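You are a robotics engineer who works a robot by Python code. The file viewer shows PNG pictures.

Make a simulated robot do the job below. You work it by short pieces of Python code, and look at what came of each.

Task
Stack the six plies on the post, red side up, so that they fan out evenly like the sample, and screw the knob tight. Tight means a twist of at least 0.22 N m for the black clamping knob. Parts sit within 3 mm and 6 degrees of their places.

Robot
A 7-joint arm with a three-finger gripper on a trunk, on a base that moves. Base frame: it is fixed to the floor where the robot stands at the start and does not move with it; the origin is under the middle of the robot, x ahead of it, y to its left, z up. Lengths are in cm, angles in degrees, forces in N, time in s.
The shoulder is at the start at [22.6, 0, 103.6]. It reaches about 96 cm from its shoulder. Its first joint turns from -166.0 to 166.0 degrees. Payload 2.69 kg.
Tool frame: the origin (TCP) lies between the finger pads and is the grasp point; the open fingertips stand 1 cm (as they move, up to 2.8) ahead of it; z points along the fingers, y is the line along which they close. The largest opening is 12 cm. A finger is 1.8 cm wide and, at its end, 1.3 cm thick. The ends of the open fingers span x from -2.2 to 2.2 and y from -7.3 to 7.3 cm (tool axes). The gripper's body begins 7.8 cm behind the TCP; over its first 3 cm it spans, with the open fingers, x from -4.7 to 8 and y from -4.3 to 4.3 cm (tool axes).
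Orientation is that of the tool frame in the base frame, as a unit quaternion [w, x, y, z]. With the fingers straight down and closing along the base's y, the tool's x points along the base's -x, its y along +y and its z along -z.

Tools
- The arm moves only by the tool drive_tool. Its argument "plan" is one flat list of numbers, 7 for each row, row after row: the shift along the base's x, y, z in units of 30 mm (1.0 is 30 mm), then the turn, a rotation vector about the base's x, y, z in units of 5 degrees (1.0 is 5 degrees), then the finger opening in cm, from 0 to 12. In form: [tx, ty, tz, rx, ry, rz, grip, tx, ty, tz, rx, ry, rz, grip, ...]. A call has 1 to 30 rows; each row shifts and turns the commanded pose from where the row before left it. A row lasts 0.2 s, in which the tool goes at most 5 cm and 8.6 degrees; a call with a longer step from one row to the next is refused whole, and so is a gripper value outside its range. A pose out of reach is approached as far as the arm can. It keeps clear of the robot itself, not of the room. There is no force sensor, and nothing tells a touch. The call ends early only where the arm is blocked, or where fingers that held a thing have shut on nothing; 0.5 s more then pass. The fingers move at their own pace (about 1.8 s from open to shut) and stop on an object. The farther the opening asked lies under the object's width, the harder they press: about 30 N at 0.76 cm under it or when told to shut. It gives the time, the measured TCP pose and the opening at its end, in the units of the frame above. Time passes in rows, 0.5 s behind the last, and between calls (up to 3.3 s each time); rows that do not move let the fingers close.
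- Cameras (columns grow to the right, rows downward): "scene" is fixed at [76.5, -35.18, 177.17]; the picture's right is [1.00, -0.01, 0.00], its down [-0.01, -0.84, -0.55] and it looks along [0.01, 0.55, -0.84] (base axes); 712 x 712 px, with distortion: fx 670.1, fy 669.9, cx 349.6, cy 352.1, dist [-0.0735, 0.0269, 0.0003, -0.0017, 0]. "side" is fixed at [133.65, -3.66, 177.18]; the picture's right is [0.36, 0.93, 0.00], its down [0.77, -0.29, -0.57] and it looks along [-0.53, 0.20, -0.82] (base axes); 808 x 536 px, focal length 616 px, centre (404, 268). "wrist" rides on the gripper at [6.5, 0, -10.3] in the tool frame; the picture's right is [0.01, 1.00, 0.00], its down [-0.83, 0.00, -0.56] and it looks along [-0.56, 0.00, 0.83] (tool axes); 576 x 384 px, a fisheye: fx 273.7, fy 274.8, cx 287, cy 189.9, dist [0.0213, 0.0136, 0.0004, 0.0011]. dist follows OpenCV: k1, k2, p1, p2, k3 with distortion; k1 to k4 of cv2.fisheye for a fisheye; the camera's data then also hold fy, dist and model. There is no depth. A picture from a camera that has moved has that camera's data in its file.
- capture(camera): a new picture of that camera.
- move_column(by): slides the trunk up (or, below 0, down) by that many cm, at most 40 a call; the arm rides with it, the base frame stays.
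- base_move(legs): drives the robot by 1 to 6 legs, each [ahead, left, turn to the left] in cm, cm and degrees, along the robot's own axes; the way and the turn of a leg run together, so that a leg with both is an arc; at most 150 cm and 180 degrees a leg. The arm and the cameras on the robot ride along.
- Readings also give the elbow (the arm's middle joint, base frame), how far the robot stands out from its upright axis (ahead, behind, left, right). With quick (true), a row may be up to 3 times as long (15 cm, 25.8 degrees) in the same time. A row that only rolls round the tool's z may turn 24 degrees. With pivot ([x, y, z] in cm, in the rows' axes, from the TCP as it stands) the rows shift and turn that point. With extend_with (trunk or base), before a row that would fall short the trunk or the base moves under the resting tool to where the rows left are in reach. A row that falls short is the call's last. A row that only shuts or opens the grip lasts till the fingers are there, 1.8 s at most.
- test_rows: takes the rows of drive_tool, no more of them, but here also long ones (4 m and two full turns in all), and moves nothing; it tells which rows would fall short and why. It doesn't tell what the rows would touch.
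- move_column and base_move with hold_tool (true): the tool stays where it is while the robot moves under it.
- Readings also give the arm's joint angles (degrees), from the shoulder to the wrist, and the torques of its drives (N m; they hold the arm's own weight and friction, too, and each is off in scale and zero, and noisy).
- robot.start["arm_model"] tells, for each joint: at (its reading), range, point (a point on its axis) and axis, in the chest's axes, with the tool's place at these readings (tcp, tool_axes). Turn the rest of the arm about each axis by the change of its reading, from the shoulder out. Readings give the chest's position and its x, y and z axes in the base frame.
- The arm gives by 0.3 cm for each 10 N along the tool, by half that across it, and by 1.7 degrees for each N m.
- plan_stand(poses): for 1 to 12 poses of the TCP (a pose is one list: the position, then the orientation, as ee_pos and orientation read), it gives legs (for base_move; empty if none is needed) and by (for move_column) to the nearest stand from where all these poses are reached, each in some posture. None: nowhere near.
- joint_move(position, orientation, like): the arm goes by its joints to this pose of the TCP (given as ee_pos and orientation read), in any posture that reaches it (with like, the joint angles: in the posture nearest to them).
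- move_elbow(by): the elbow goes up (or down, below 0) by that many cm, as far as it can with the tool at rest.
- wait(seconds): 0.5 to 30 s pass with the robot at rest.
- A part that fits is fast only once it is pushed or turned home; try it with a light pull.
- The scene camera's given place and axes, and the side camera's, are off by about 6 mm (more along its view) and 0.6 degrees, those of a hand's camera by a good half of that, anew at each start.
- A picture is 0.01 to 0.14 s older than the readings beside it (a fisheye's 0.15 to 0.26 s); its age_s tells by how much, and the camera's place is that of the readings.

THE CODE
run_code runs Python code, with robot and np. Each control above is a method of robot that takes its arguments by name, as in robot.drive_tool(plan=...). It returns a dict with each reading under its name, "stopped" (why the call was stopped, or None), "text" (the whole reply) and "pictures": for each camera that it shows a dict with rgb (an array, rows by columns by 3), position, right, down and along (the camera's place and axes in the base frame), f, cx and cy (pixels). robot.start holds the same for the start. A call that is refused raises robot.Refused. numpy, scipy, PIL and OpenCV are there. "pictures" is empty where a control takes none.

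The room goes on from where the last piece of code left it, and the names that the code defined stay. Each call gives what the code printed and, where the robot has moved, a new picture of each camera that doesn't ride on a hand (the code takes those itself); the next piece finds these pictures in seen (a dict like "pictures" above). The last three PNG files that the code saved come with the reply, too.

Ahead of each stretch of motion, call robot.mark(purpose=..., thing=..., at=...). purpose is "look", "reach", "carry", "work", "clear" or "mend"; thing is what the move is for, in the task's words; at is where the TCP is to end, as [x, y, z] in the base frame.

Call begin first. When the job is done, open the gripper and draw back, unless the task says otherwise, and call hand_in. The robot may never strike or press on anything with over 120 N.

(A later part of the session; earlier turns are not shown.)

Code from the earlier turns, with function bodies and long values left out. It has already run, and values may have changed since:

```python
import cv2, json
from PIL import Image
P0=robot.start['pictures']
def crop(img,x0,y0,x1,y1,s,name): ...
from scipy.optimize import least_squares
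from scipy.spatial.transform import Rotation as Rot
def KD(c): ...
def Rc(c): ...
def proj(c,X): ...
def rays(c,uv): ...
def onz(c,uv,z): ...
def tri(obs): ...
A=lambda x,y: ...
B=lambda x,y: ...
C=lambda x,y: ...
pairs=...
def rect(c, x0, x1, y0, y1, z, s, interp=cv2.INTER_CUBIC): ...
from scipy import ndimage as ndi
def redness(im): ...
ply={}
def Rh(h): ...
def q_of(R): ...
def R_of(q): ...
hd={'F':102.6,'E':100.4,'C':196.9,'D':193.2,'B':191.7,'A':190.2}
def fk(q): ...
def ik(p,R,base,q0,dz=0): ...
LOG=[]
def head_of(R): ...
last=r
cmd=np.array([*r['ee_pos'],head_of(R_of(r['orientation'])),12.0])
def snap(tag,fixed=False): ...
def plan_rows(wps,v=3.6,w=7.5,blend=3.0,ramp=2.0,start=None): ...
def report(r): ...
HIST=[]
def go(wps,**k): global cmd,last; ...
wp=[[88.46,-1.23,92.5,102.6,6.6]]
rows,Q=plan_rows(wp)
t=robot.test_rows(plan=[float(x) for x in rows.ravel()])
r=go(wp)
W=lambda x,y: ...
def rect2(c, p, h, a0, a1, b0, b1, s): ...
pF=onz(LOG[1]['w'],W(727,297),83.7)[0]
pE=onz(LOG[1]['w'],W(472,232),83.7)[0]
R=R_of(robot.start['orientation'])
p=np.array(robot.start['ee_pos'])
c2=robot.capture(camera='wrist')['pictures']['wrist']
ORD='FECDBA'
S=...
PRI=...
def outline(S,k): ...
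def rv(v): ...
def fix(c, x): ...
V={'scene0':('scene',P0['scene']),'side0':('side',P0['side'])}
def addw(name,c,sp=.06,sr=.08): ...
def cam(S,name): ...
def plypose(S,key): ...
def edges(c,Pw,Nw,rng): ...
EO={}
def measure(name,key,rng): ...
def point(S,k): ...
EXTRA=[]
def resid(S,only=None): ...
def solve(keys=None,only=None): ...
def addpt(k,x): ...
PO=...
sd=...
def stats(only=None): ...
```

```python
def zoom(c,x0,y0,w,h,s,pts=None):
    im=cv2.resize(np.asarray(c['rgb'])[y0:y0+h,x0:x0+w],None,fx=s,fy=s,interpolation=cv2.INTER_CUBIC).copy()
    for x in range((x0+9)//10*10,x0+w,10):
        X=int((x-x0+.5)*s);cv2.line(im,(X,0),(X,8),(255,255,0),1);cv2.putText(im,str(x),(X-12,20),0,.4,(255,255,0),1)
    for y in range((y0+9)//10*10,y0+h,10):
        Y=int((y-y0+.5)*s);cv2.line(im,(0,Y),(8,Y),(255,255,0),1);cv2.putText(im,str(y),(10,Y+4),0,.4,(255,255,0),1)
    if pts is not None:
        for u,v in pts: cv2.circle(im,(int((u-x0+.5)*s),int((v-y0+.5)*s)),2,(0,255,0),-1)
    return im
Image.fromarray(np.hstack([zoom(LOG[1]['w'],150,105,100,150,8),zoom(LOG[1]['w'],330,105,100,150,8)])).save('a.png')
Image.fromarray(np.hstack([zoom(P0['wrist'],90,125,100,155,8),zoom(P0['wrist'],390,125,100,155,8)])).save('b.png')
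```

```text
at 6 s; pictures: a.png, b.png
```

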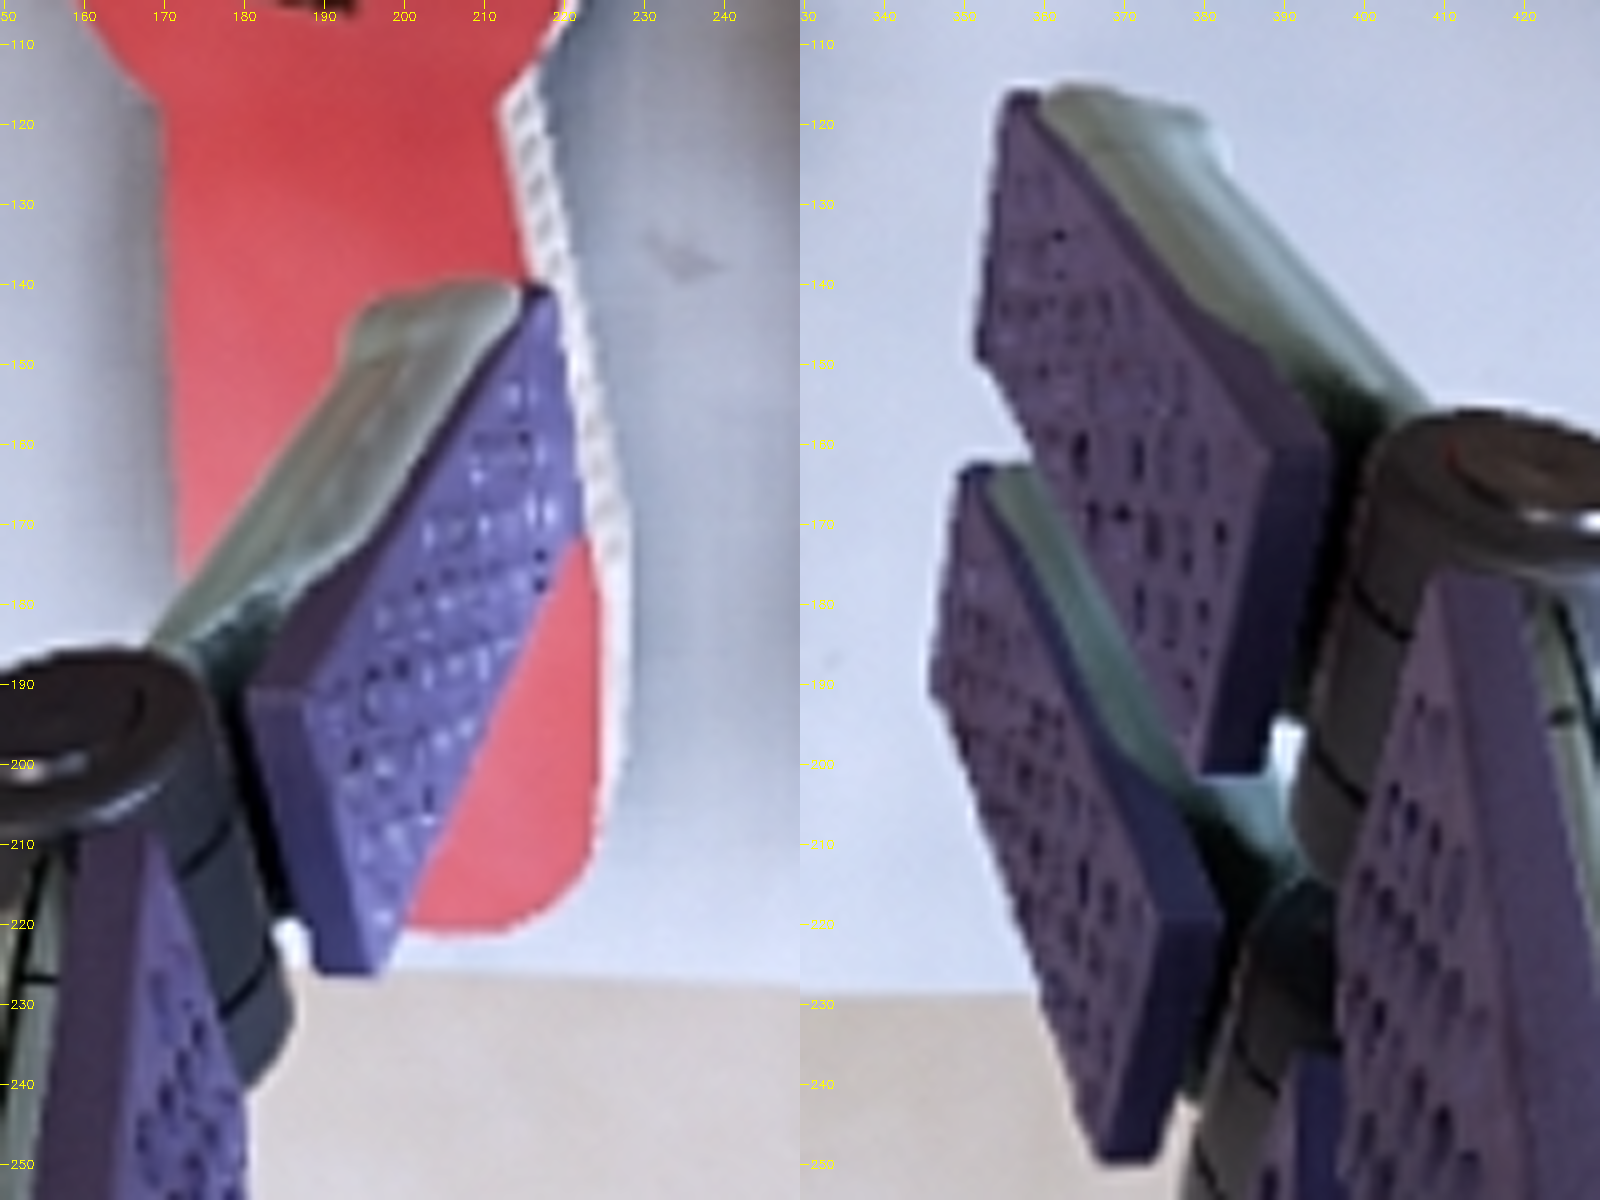

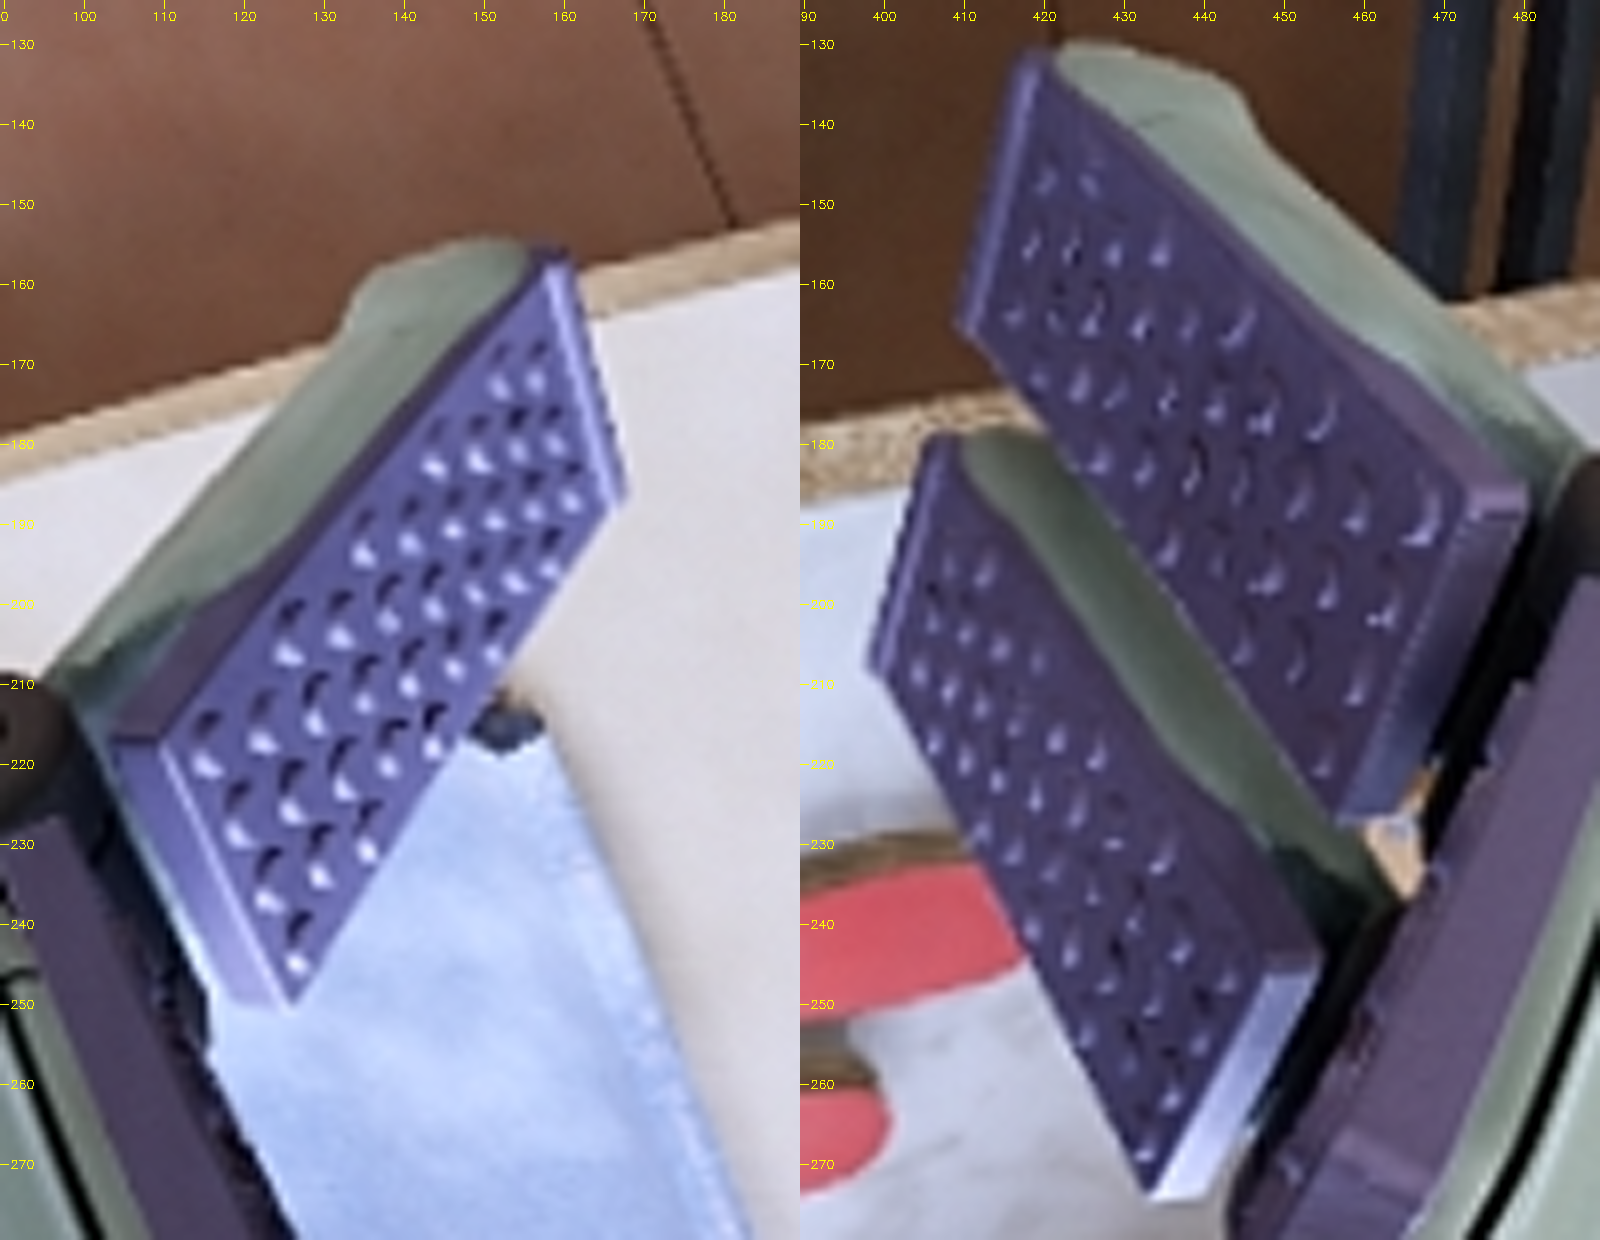

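```python
# nominal hand camera in the tool frame
Rn=np.mean([Rc(d['w'])@R_of(d['r']['orientation']) for d in LOG]+[Rc(P0['wrist'])@R_of(robot.start['orientation'])],0)
CT=dict(P0['wrist']);CT['position']=np.array([6.5,0,-10.3]);CT['right'],CT['down'],CT['along']=Rn
def zz(p,xl,xr,y0): return [((xl+x/8 if x<800 else xr+(x-800)/8)-.5,y0+y/8-.5) for x,y in p]
FO=np.array(zz([(565,250),(628,495),(160,742),(293,1008),(1018,55),(955,325),(1468,512),(1338,822),(927,437),(866,668),(1268,972),(1150,1198)],90,390,125))
F6=np.array(zz([(553,287),(587,532),(303,700),(378,975),(1005,93),(976,358),(1272,450),(1198,772),(960,466),(929,690),(1163,922),(1097,1162)],150,330,105))
def pads(g,zt,hw,off,ln,bev):
    o=[]
    for xc,s in((0,-1),(off,1),(-off,1)):
        o+=[(xc+hw,s*(g/2+bev),zt),(xc-hw,s*(g/2+bev),zt),(xc+hw,s*g/2,zt-ln),(xc-hw,s*g/2,zt-ln)]
    return np.array(o)
S['fing']=np.array([12.0,1.0,6.65,2.4,.88,1.3,3.8,0.03]);PRI['fing']=(S['fing'].copy(),np.array([.06,.06,.12,.5,.05,.05,.5,.05]))
def fres(S,cs):
    g0,z0,g1,z1,hw,off,ln,bev=S['fing'];c=fix(CT,S['wrist'])
    return np.r_[(proj(c,pads(g0,z0,hw,off,ln,bev))-FO).ravel(),(proj(c,pads(g1,z1,hw,off,ln,bev))-F6).ravel()]/.6
EXTRA[:]=[fres]
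sd=solve(['wrist','fing'],only=[]);print(S['wrist'],sd['wrist'],S['fing'],sd['fing'],np.std(fres(S,None))*.6)
for n in('nw0','nw1'): PRI[n]=(np.zeros(6),np.array([.09]*3+[.15]*3))
sd=solve()
for k in S: print(k,S[k],sd[k])
# thickness: draw the lower outline for 1.2, 1.4, 1.6
p,R=plypose(S,'pE');P,N=outline(S,'E');c=cam(S,'w1')
Image.fromarray(np.hstack([zoom(c,170,30,65,120,9,proj(c,P@R.T+p-[0,0,t])) for t in(1.2,1.4,1.6)])).save('a.png')
```

```text
[ 0.09 -0.02  0.68 -0.03 -0.25  0.03] [0.03 0.05 0.08 0.18 0.15 0.06] [11.98  0.98  6.92  2.55  0.84  1.26  4.49 -0.15] [0.06 0.06 0.04 0.06 0.01 0.01 0.04 0.02] 0.46717037833408914
shape [2.61 1.7  2.41 0.63 2.08 1.01 0.61] [0.01 0.01 0.01 0.   0.01 0.01 0.01]
z [83.09] [0.12]
scene [ 0.58  0.58  0.89 -0.09  0.06  0.21] [0.12 0.14 0.23 0.07 0.07 0.09]
side [-0.18  0.23 -0.25 -0.28  0.02 -0.18] [0.18 0.13 0.26 0.05 0.09 0.09]
wrist [ 0.11 -0.01  0.66 -0.02 -0.37  0.01] [0.02 0.04 0.08 0.09 0.1  0.06]
bias [0.04 0.02 0.05] [0.03 0.03 0.03]
pF [ 88.98  -1.63 102.51] [0.08 0.07 0.11]
LF [10.13] [0.03]
pE [ 81.2  -1.1 100.3] [0.07 0.07 0.11]
LE [12.13] [0.03]
pC [102.85  43.5  196.94] [0.13 0.14 0.12]
LC [13.54] [0.04]
pD [101.6   33.58 193.24] [0.12 0.12 0.11]
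LD [12.83] [0.04]
pB [ 88.94  48.93 191.78] [0.12 0.15 0.12]
LB [11.22] [0.03]
pA [ 73.37  54.95 190.27] [0.11 0.16 0.13]
LA [9.13] [0.03]
nw0 [ 0.08 -0.04 -0.02 -0.01 -0.09  0.07] [0.07 0.06 0.07 0.09 0.09 0.08]
nw1 [-0.01  0.07  0.04  0.04  0.14 -0.29] [0.07 0.07 0.07 0.1  0.11 0.09]
nws [ 0.09  0.06 -0.07 -0.09 -0.22  0.05] [0.1  0.09 0.11 0.1  0.1  0.08]
xknob [72.39  7.48 83.76] [0.08 0.09 0.18]
xsknob [109.76  13.41  93.87] [0.14 0.12 0.2 ]
xs1 [73.76 32.39 83.44] [0.1  0.15 0.2 ]
xs2 [83.51 34.51 83.52] [0.13 0.18 0.26]
xs3 [86.25 21.82 83.6 ] [0.1  0.11 0.18]
xs4 [76.49 19.75 83.44] [0.09 0.11 0.19]
xtip [80.06 27.08 93.45] [0.19 0.26 0.39]
xtc1 [ 72.39 -17.26  81.52] [0.1  0.11 0.16]
xtc2 [54.7  64.96 81.33] [0.34 0.53 0.56]
fing [11.99  0.97  6.92  2.54  0.84  1.26  4.49 -0.15] [0.05 0.06 0.04 0.06 0.01 0.01 0.03 0.01]
at 6 s; pictures: a.png
```

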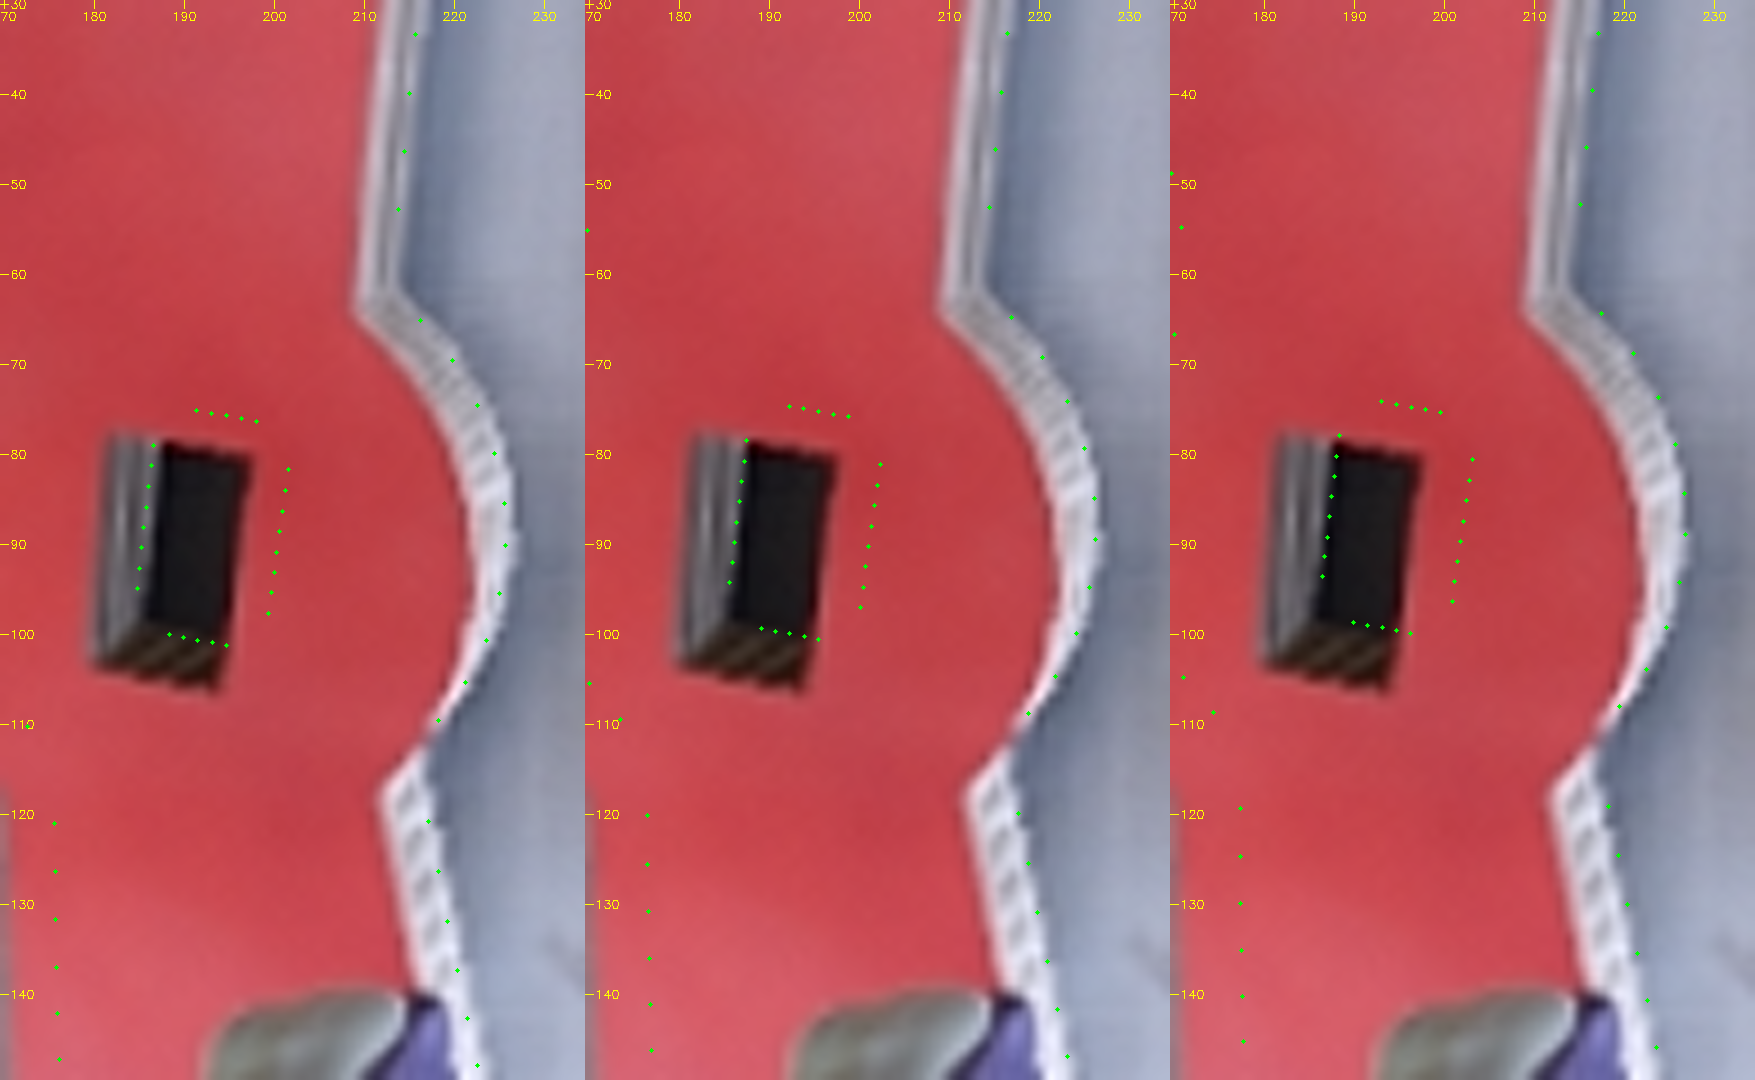

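```python
def pads(g,zt,hw,off,ln,bev):
    o=[]
    for xc,s in((0,-1),(off,1),(-off,1)):
        o+=[(xc+hw,s*(g/2+bev*.3),zt),(xc-hw,s*(g/2+bev*.3),zt),(xc+hw,s*(g/2-bev*.7),zt-ln),(xc-hw,s*(g/2-bev*.7),zt-ln)]
    return np.array(o)
PRI['fing'][1][7]=.3;PRI['fing'][0][2]=6.76
sd=solve();print(S['wrist'],S['fing'],S['z'],S['pF'])
def tool(name):
    c=cam(S,name);ct=fix(CT,S['wrist']);R=Rc(c).T@Rc(ct);return c['position']-R@ct['position'],R
p,R=tool('w1');print(p,head_of(R),np.degrees(R[:2,2]),p-cmd[:3]); p0,R0=tool('w0');print(p0-LOG[0]['cmd'][:3],head_of(R0)-LOG[0]['cmd'][3],np.degrees(R0[:2,2]))
off=p-cmd[:3]
tg=np.r_[S['pF'][:2],S['z'][0]-1.5+.45+2.72]-off;print(tg)
robot.mark(purpose='reach',thing='first ply',at=[float(x) for x in tg])
go([[*tg[:2],88,102.6,6.6],[*tg,102.6,6.6]],v=[2.2,1.5])
def grip(g):
    global last
    last=robot.drive_tool(plan=[0,0,0,0,0,0,float(g)]);cmd[4]=g;HIST.append((cmd.copy(),{a:b for a,b in last.items() if a!='pictures'}));report(last)
d=snap('atF',True)
```

```text
[ 0.12 -0.01  0.45 -0.05 -0.38  0.01] [11.99  0.98  6.83  2.58  0.85  1.28  4.56 -0.17] [83.24] [ 88.93  -1.58 102.53]
[88.64 -1.33 92.45] 102.71233206490291 [-0.35 -0.07] [ 0.18 -0.1  -0.05]
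[-0.03 -0.04  0.02] 0.04106967403959061 [-0.03 -0.1 ]
[88.75 -1.48 84.96]
t 7.4 pos [88.63, -1.47, 84.89] err [-0.12  0.01 -0.07] head 102.50 (cmd 102.60) tilt [-0.23 -0.11] grip 6.76 stopped None
  q [79.5, 101.5, -93.6, 94.0, -78.9, 85.9, -88.4] tau [0.8, 17.77, 10.68, -0.36, 0.04, -0.25, 0.06] trunk [-61.3, 0.0]
at 7 s; pictures: scene, side, w.png
```

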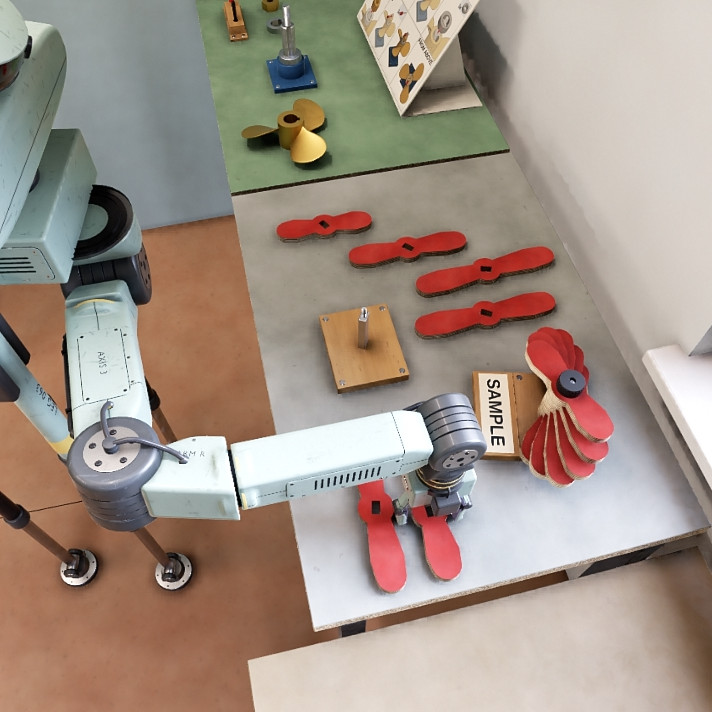

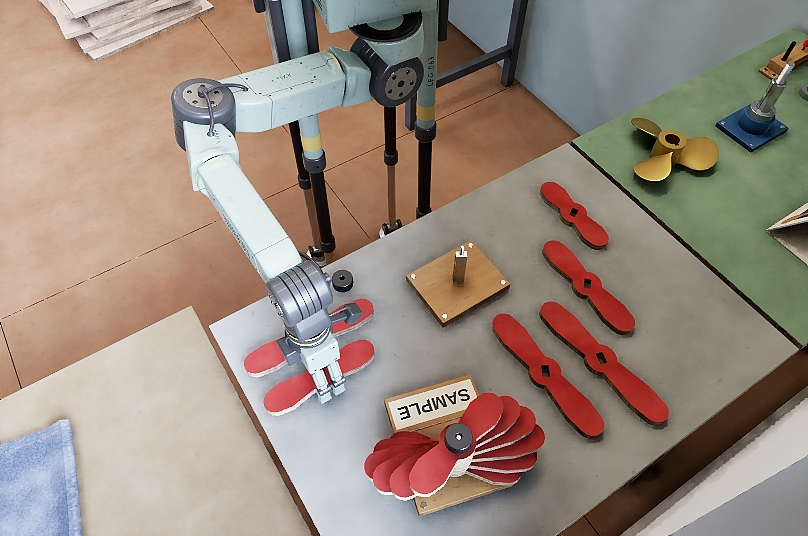

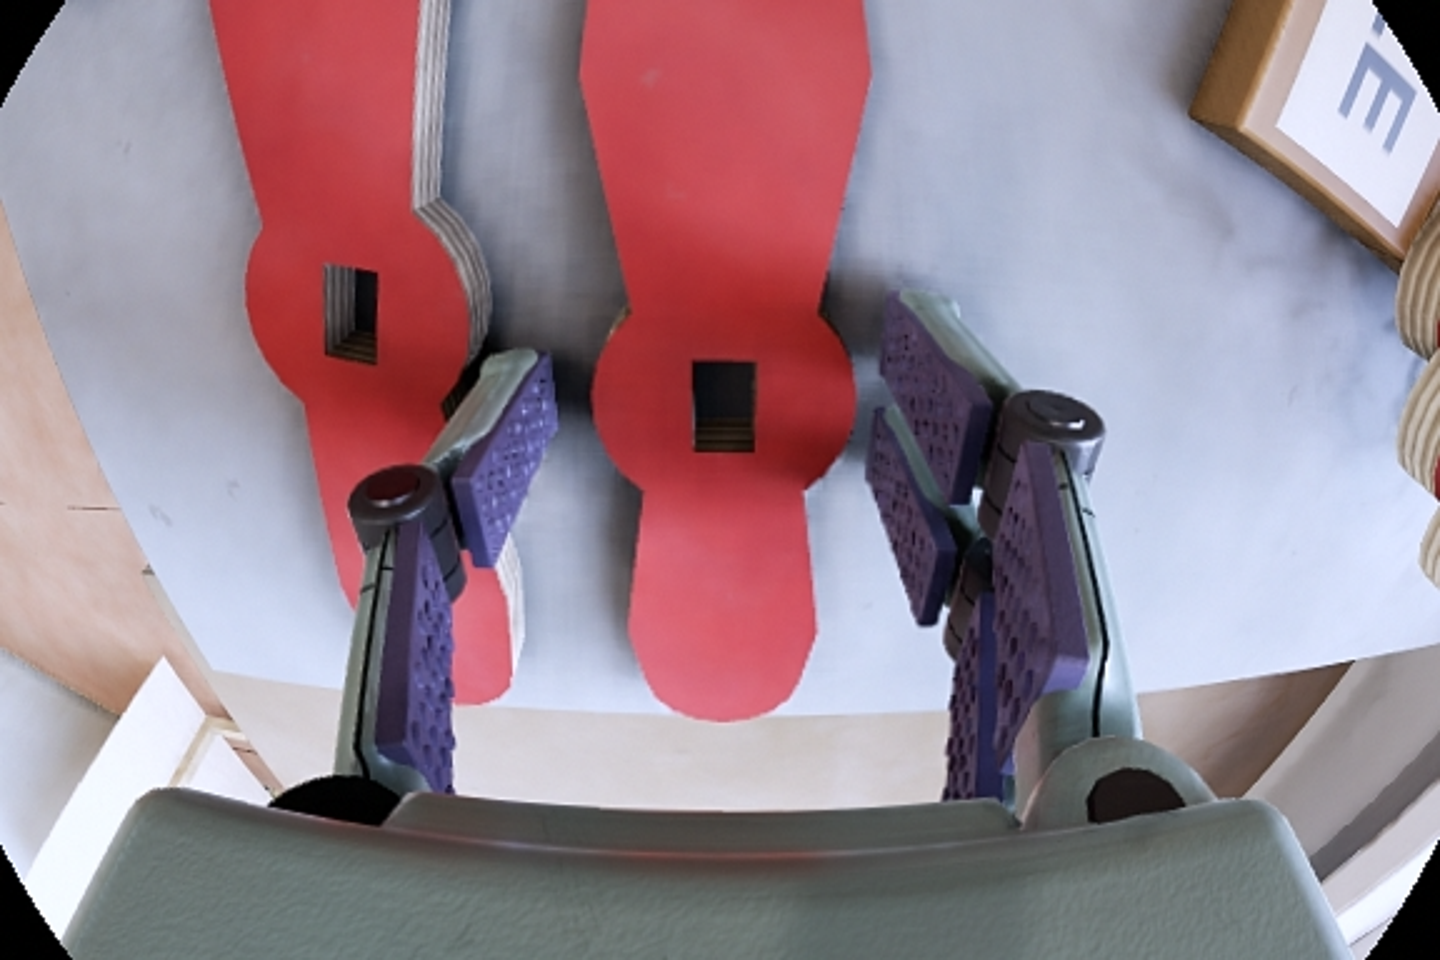

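```python
def addview(i,keys,free=()):
    n='w%d'%i
    if n not in V: addw(n,LOG[i]['w'],.1,.15)
    for rng in(8,4,1.5):
        for k in keys: measure(n,k,rng)
        solve(['n'+n]+list(free),only=[n])
    stats([n]);print();return n
n=addview(2,['pF','pE']);sd=solve();print(S['wrist'],S['shape'],S['z'],S['pF'],S['nw2'])
p,R=tool('w2');print('tool',p,head_of(R),np.degrees(R[:2,2]),'ply in tool',R.T@(plypose(S,'pF')[0]-p))
grip(4.3);d=snap('gripF')
def inhand(c,k,x0=None,show=True):
    # pose of the ply's top centre in the tool frame (x,y,z, yaw, tilt about x, tilt about y)
    ct=fix(CT,S['wrist']);ct['rgb']=c['rgb'];P,N=outline(S,k);x=np.array([0,0,1.7,0,0,0.]) if x0 is None else np.array(x0,float)
    F=np.diag([1,-1,-1.]);Rr=lambda x:F@rv([x[4],x[5],0])@rv([0,0,x[3]])
    for rng in(8,4,1.5,1.5):
        i,uv,nn=edges(ct,P@Rr(x).T+x[:3],N@Rr(x).T,rng)
        f=lambda x:((proj(ct,P[i]@Rr(x).T+x[:3])-uv)*nn).sum(1)+S['bias'][2]
        r=least_squares(f,x,loss='cauchy',f_scale=.4*rng/1.5);x=r.x
    if show: print('in hand',k,x,'n',len(i),'med %.2f'%np.median(abs(r.fun)))
    return x,Rr(x)
inhand(LOG[2]['w'],'F');inhand(LOG[3]['w'],'F')
```

```text
w2 pF 108 med|e| 0.09 mean -0.03; w2 pE 82 med|e| 0.09 mean 0.03; 
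[ 0.12 -0.01  0.44 -0.05 -0.41  0.01] [2.61 1.7  2.41 0.63 2.08 1.02 0.62] [83.21] [ 88.88  -1.55 102.54] [ 0.1   0.11 -0.05  0.   -0.05  0.02]
tool [88.7  -1.5  85.14] 102.48815290947314 [-0.3  -0.17] ply in tool [-0.09  0.18  1.93]
t 8.7 pos [88.65, -1.47, 84.92] err [-0.1   0.01 -0.04] head 102.50 (cmd 102.60) tilt [-0.23 -0.11] grip 5.15 stopped None
  q [79.4, 101.5, -93.6, 94.0, -78.9, 86.0, -88.4] tau [0.49, 18.39, 10.39, -0.95, -0.01, -0.12, 0.0] trunk [-61.3, 0.0]
in hand F [-0.09  0.18  1.92  0.06 -0.17 -0.13] n 108 med 0.08
in hand F [-0.09  0.03  1.8   0.07 -0.39 -0.16] n 108 med 0.11
at 9 s; pictures: scene, side, w.png
```

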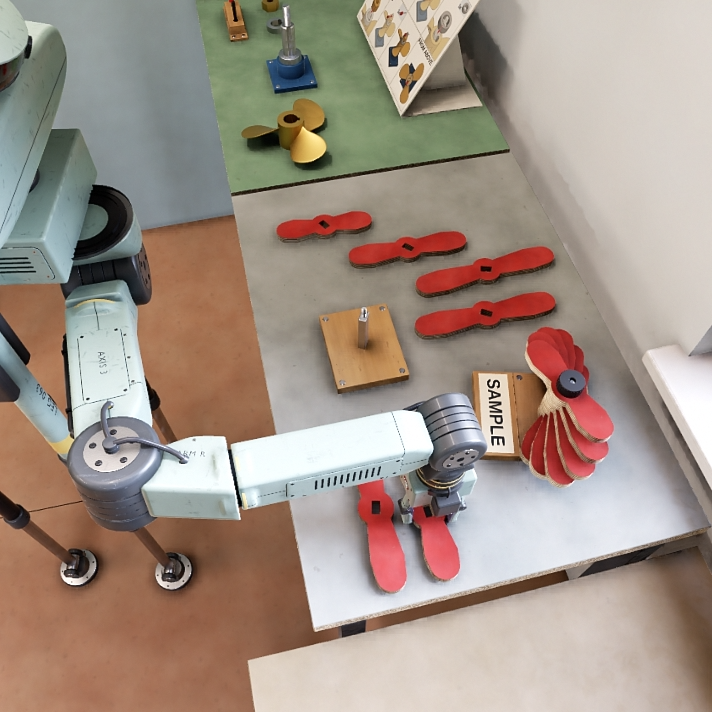

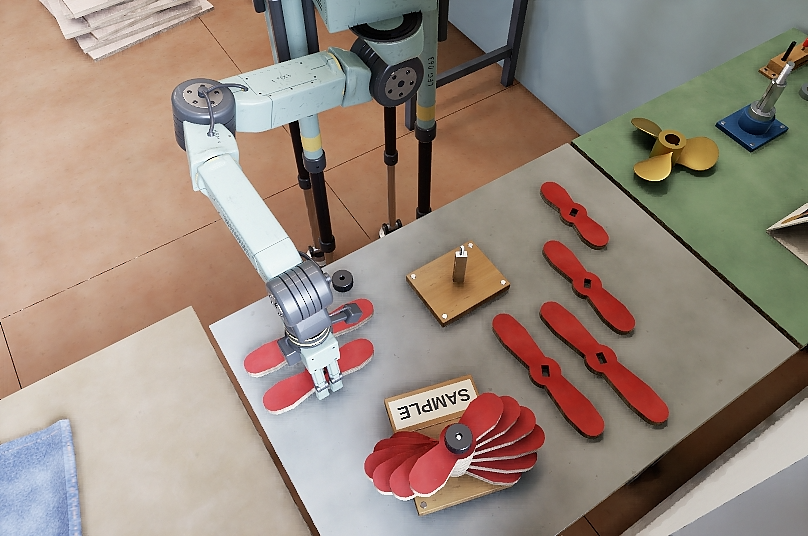

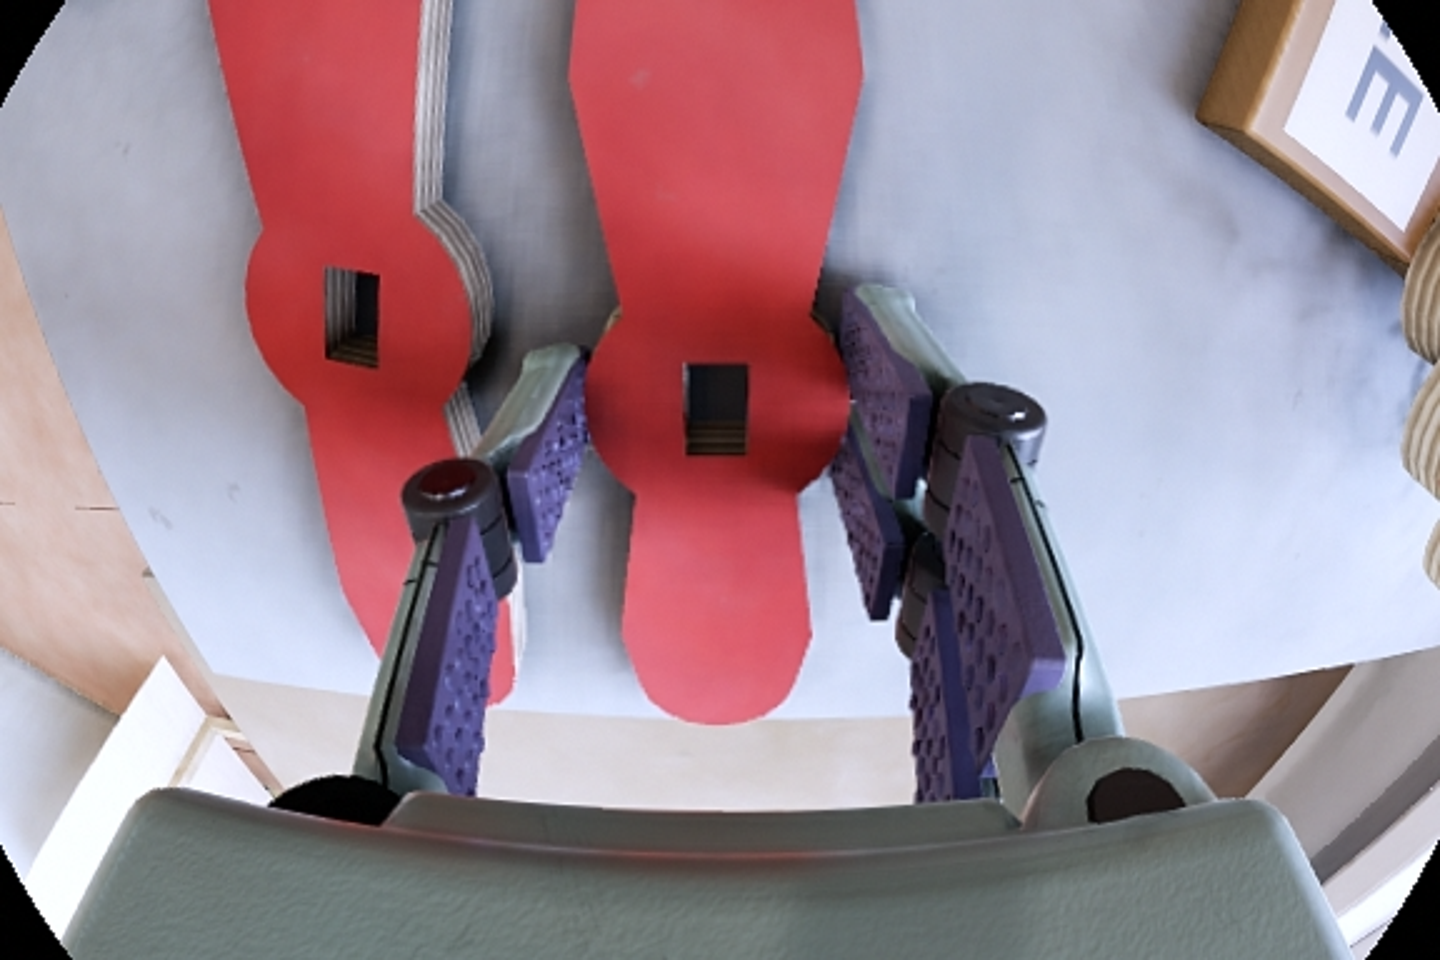

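```python
def snap(tag,fixed=True):
    d={'tag':tag,'r':{k:v for k,v in last.items() if k!='pictures'},'cmd':cmd.copy()}
    for n in ('scene','side'): d[n]=robot.capture(camera=n)['pictures'][n]
    robot.capture(camera='wrist')
    d['w']=robot.capture(camera='wrist')['pictures']['wrist']
    LOG.append(d); Image.fromarray(d['w']['rgb']).resize((1440,960),Image.BICUBIC).save('w.png'); print('view',len(LOG)-1); return d
robot.mark(purpose='carry',thing='first ply',at=[80.0,27.1,86.8])
go([[cmd[0],cmd[1],89.5,102.6,4.3],[86.8,14,98.5,82,4.3],[85.3,22.8,98.6,72.3,4.3]])
d=snap('nearpost');inhand(d['w'],'F')
```

```text
t 11.5 pos [85.5, 22.73, 98.64] err [ 0.2  -0.07  0.04] head 72.59 (cmd 72.30) tilt [-0.09 -0.07] grip 5.15 stopped None
  q [66.3, 110.8, -75.4, 110.6, -65.4, 95.6, -24.0] tau [0.67, 13.65, 9.65, -2.63, -0.12, -0.25, -0.05] trunk [-61.3, 0.0]
view 4
in hand F [-0.1   0.03  1.82  0.07 -0.37 -0.09] n 98 med 0.15
at 12 s; pictures: scene, side, w.png
```

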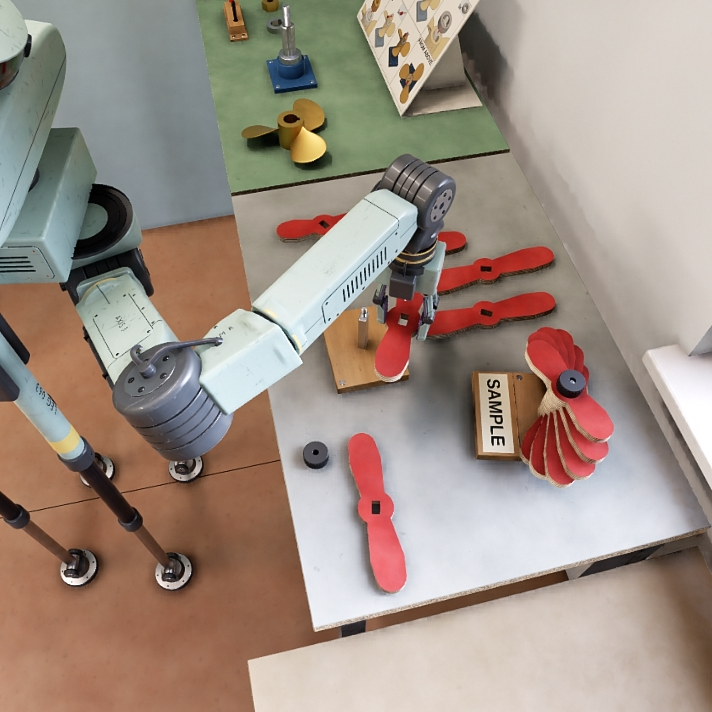

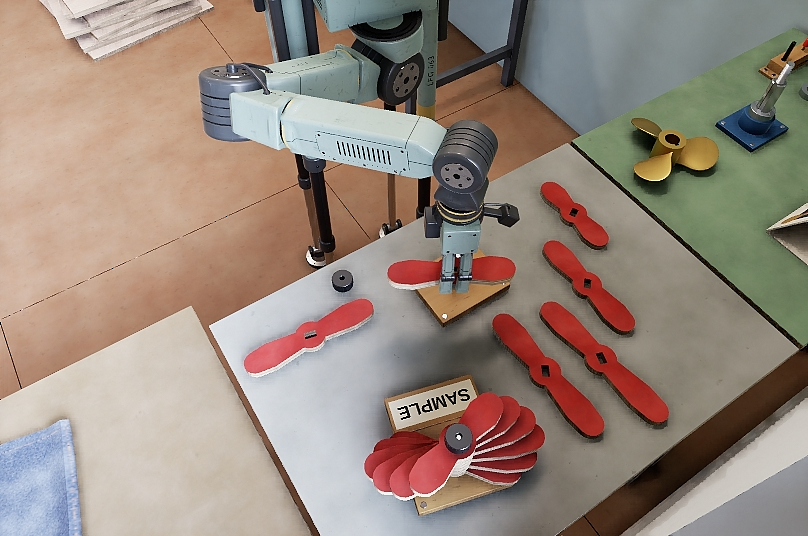

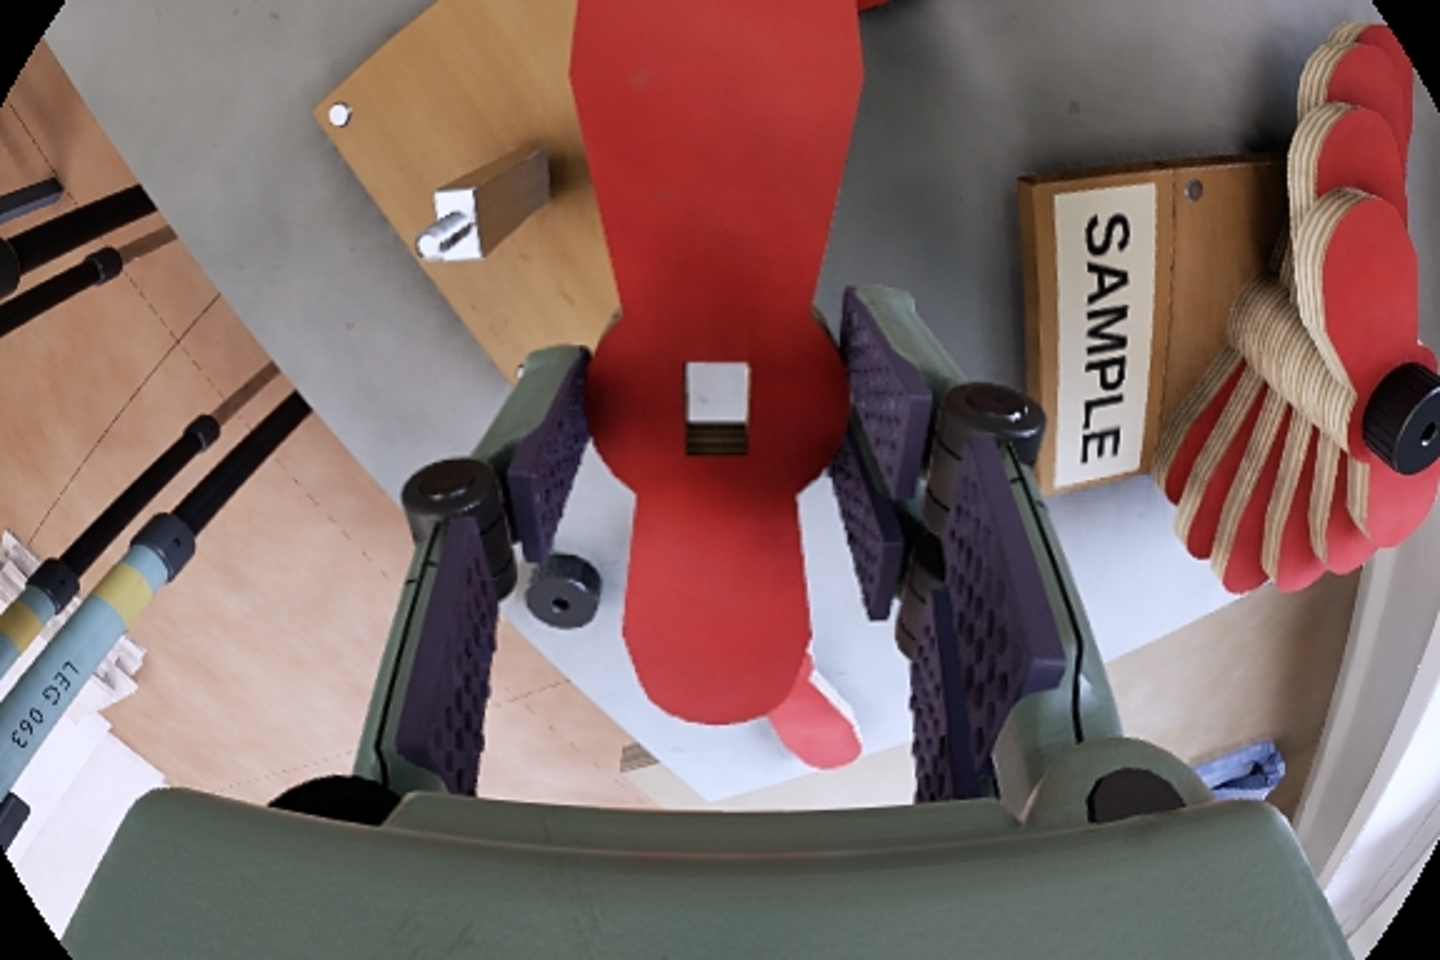

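```python
Image.fromarray(zoom(LOG[4]['w'],115,20,125,95,12)).save('a.png')
Image.fromarray(np.hstack([zoom(P0['scene'],312,296,105,105,8),zoom(P0['side'],400,230,115,105,8)])).save('b.png')
Image.fromarray(zoom(LOG[0]['w'],330,92,120,105,9)).save('c.png')
```

```text
at 12 s; pictures: a.png, b.png, c.png
```

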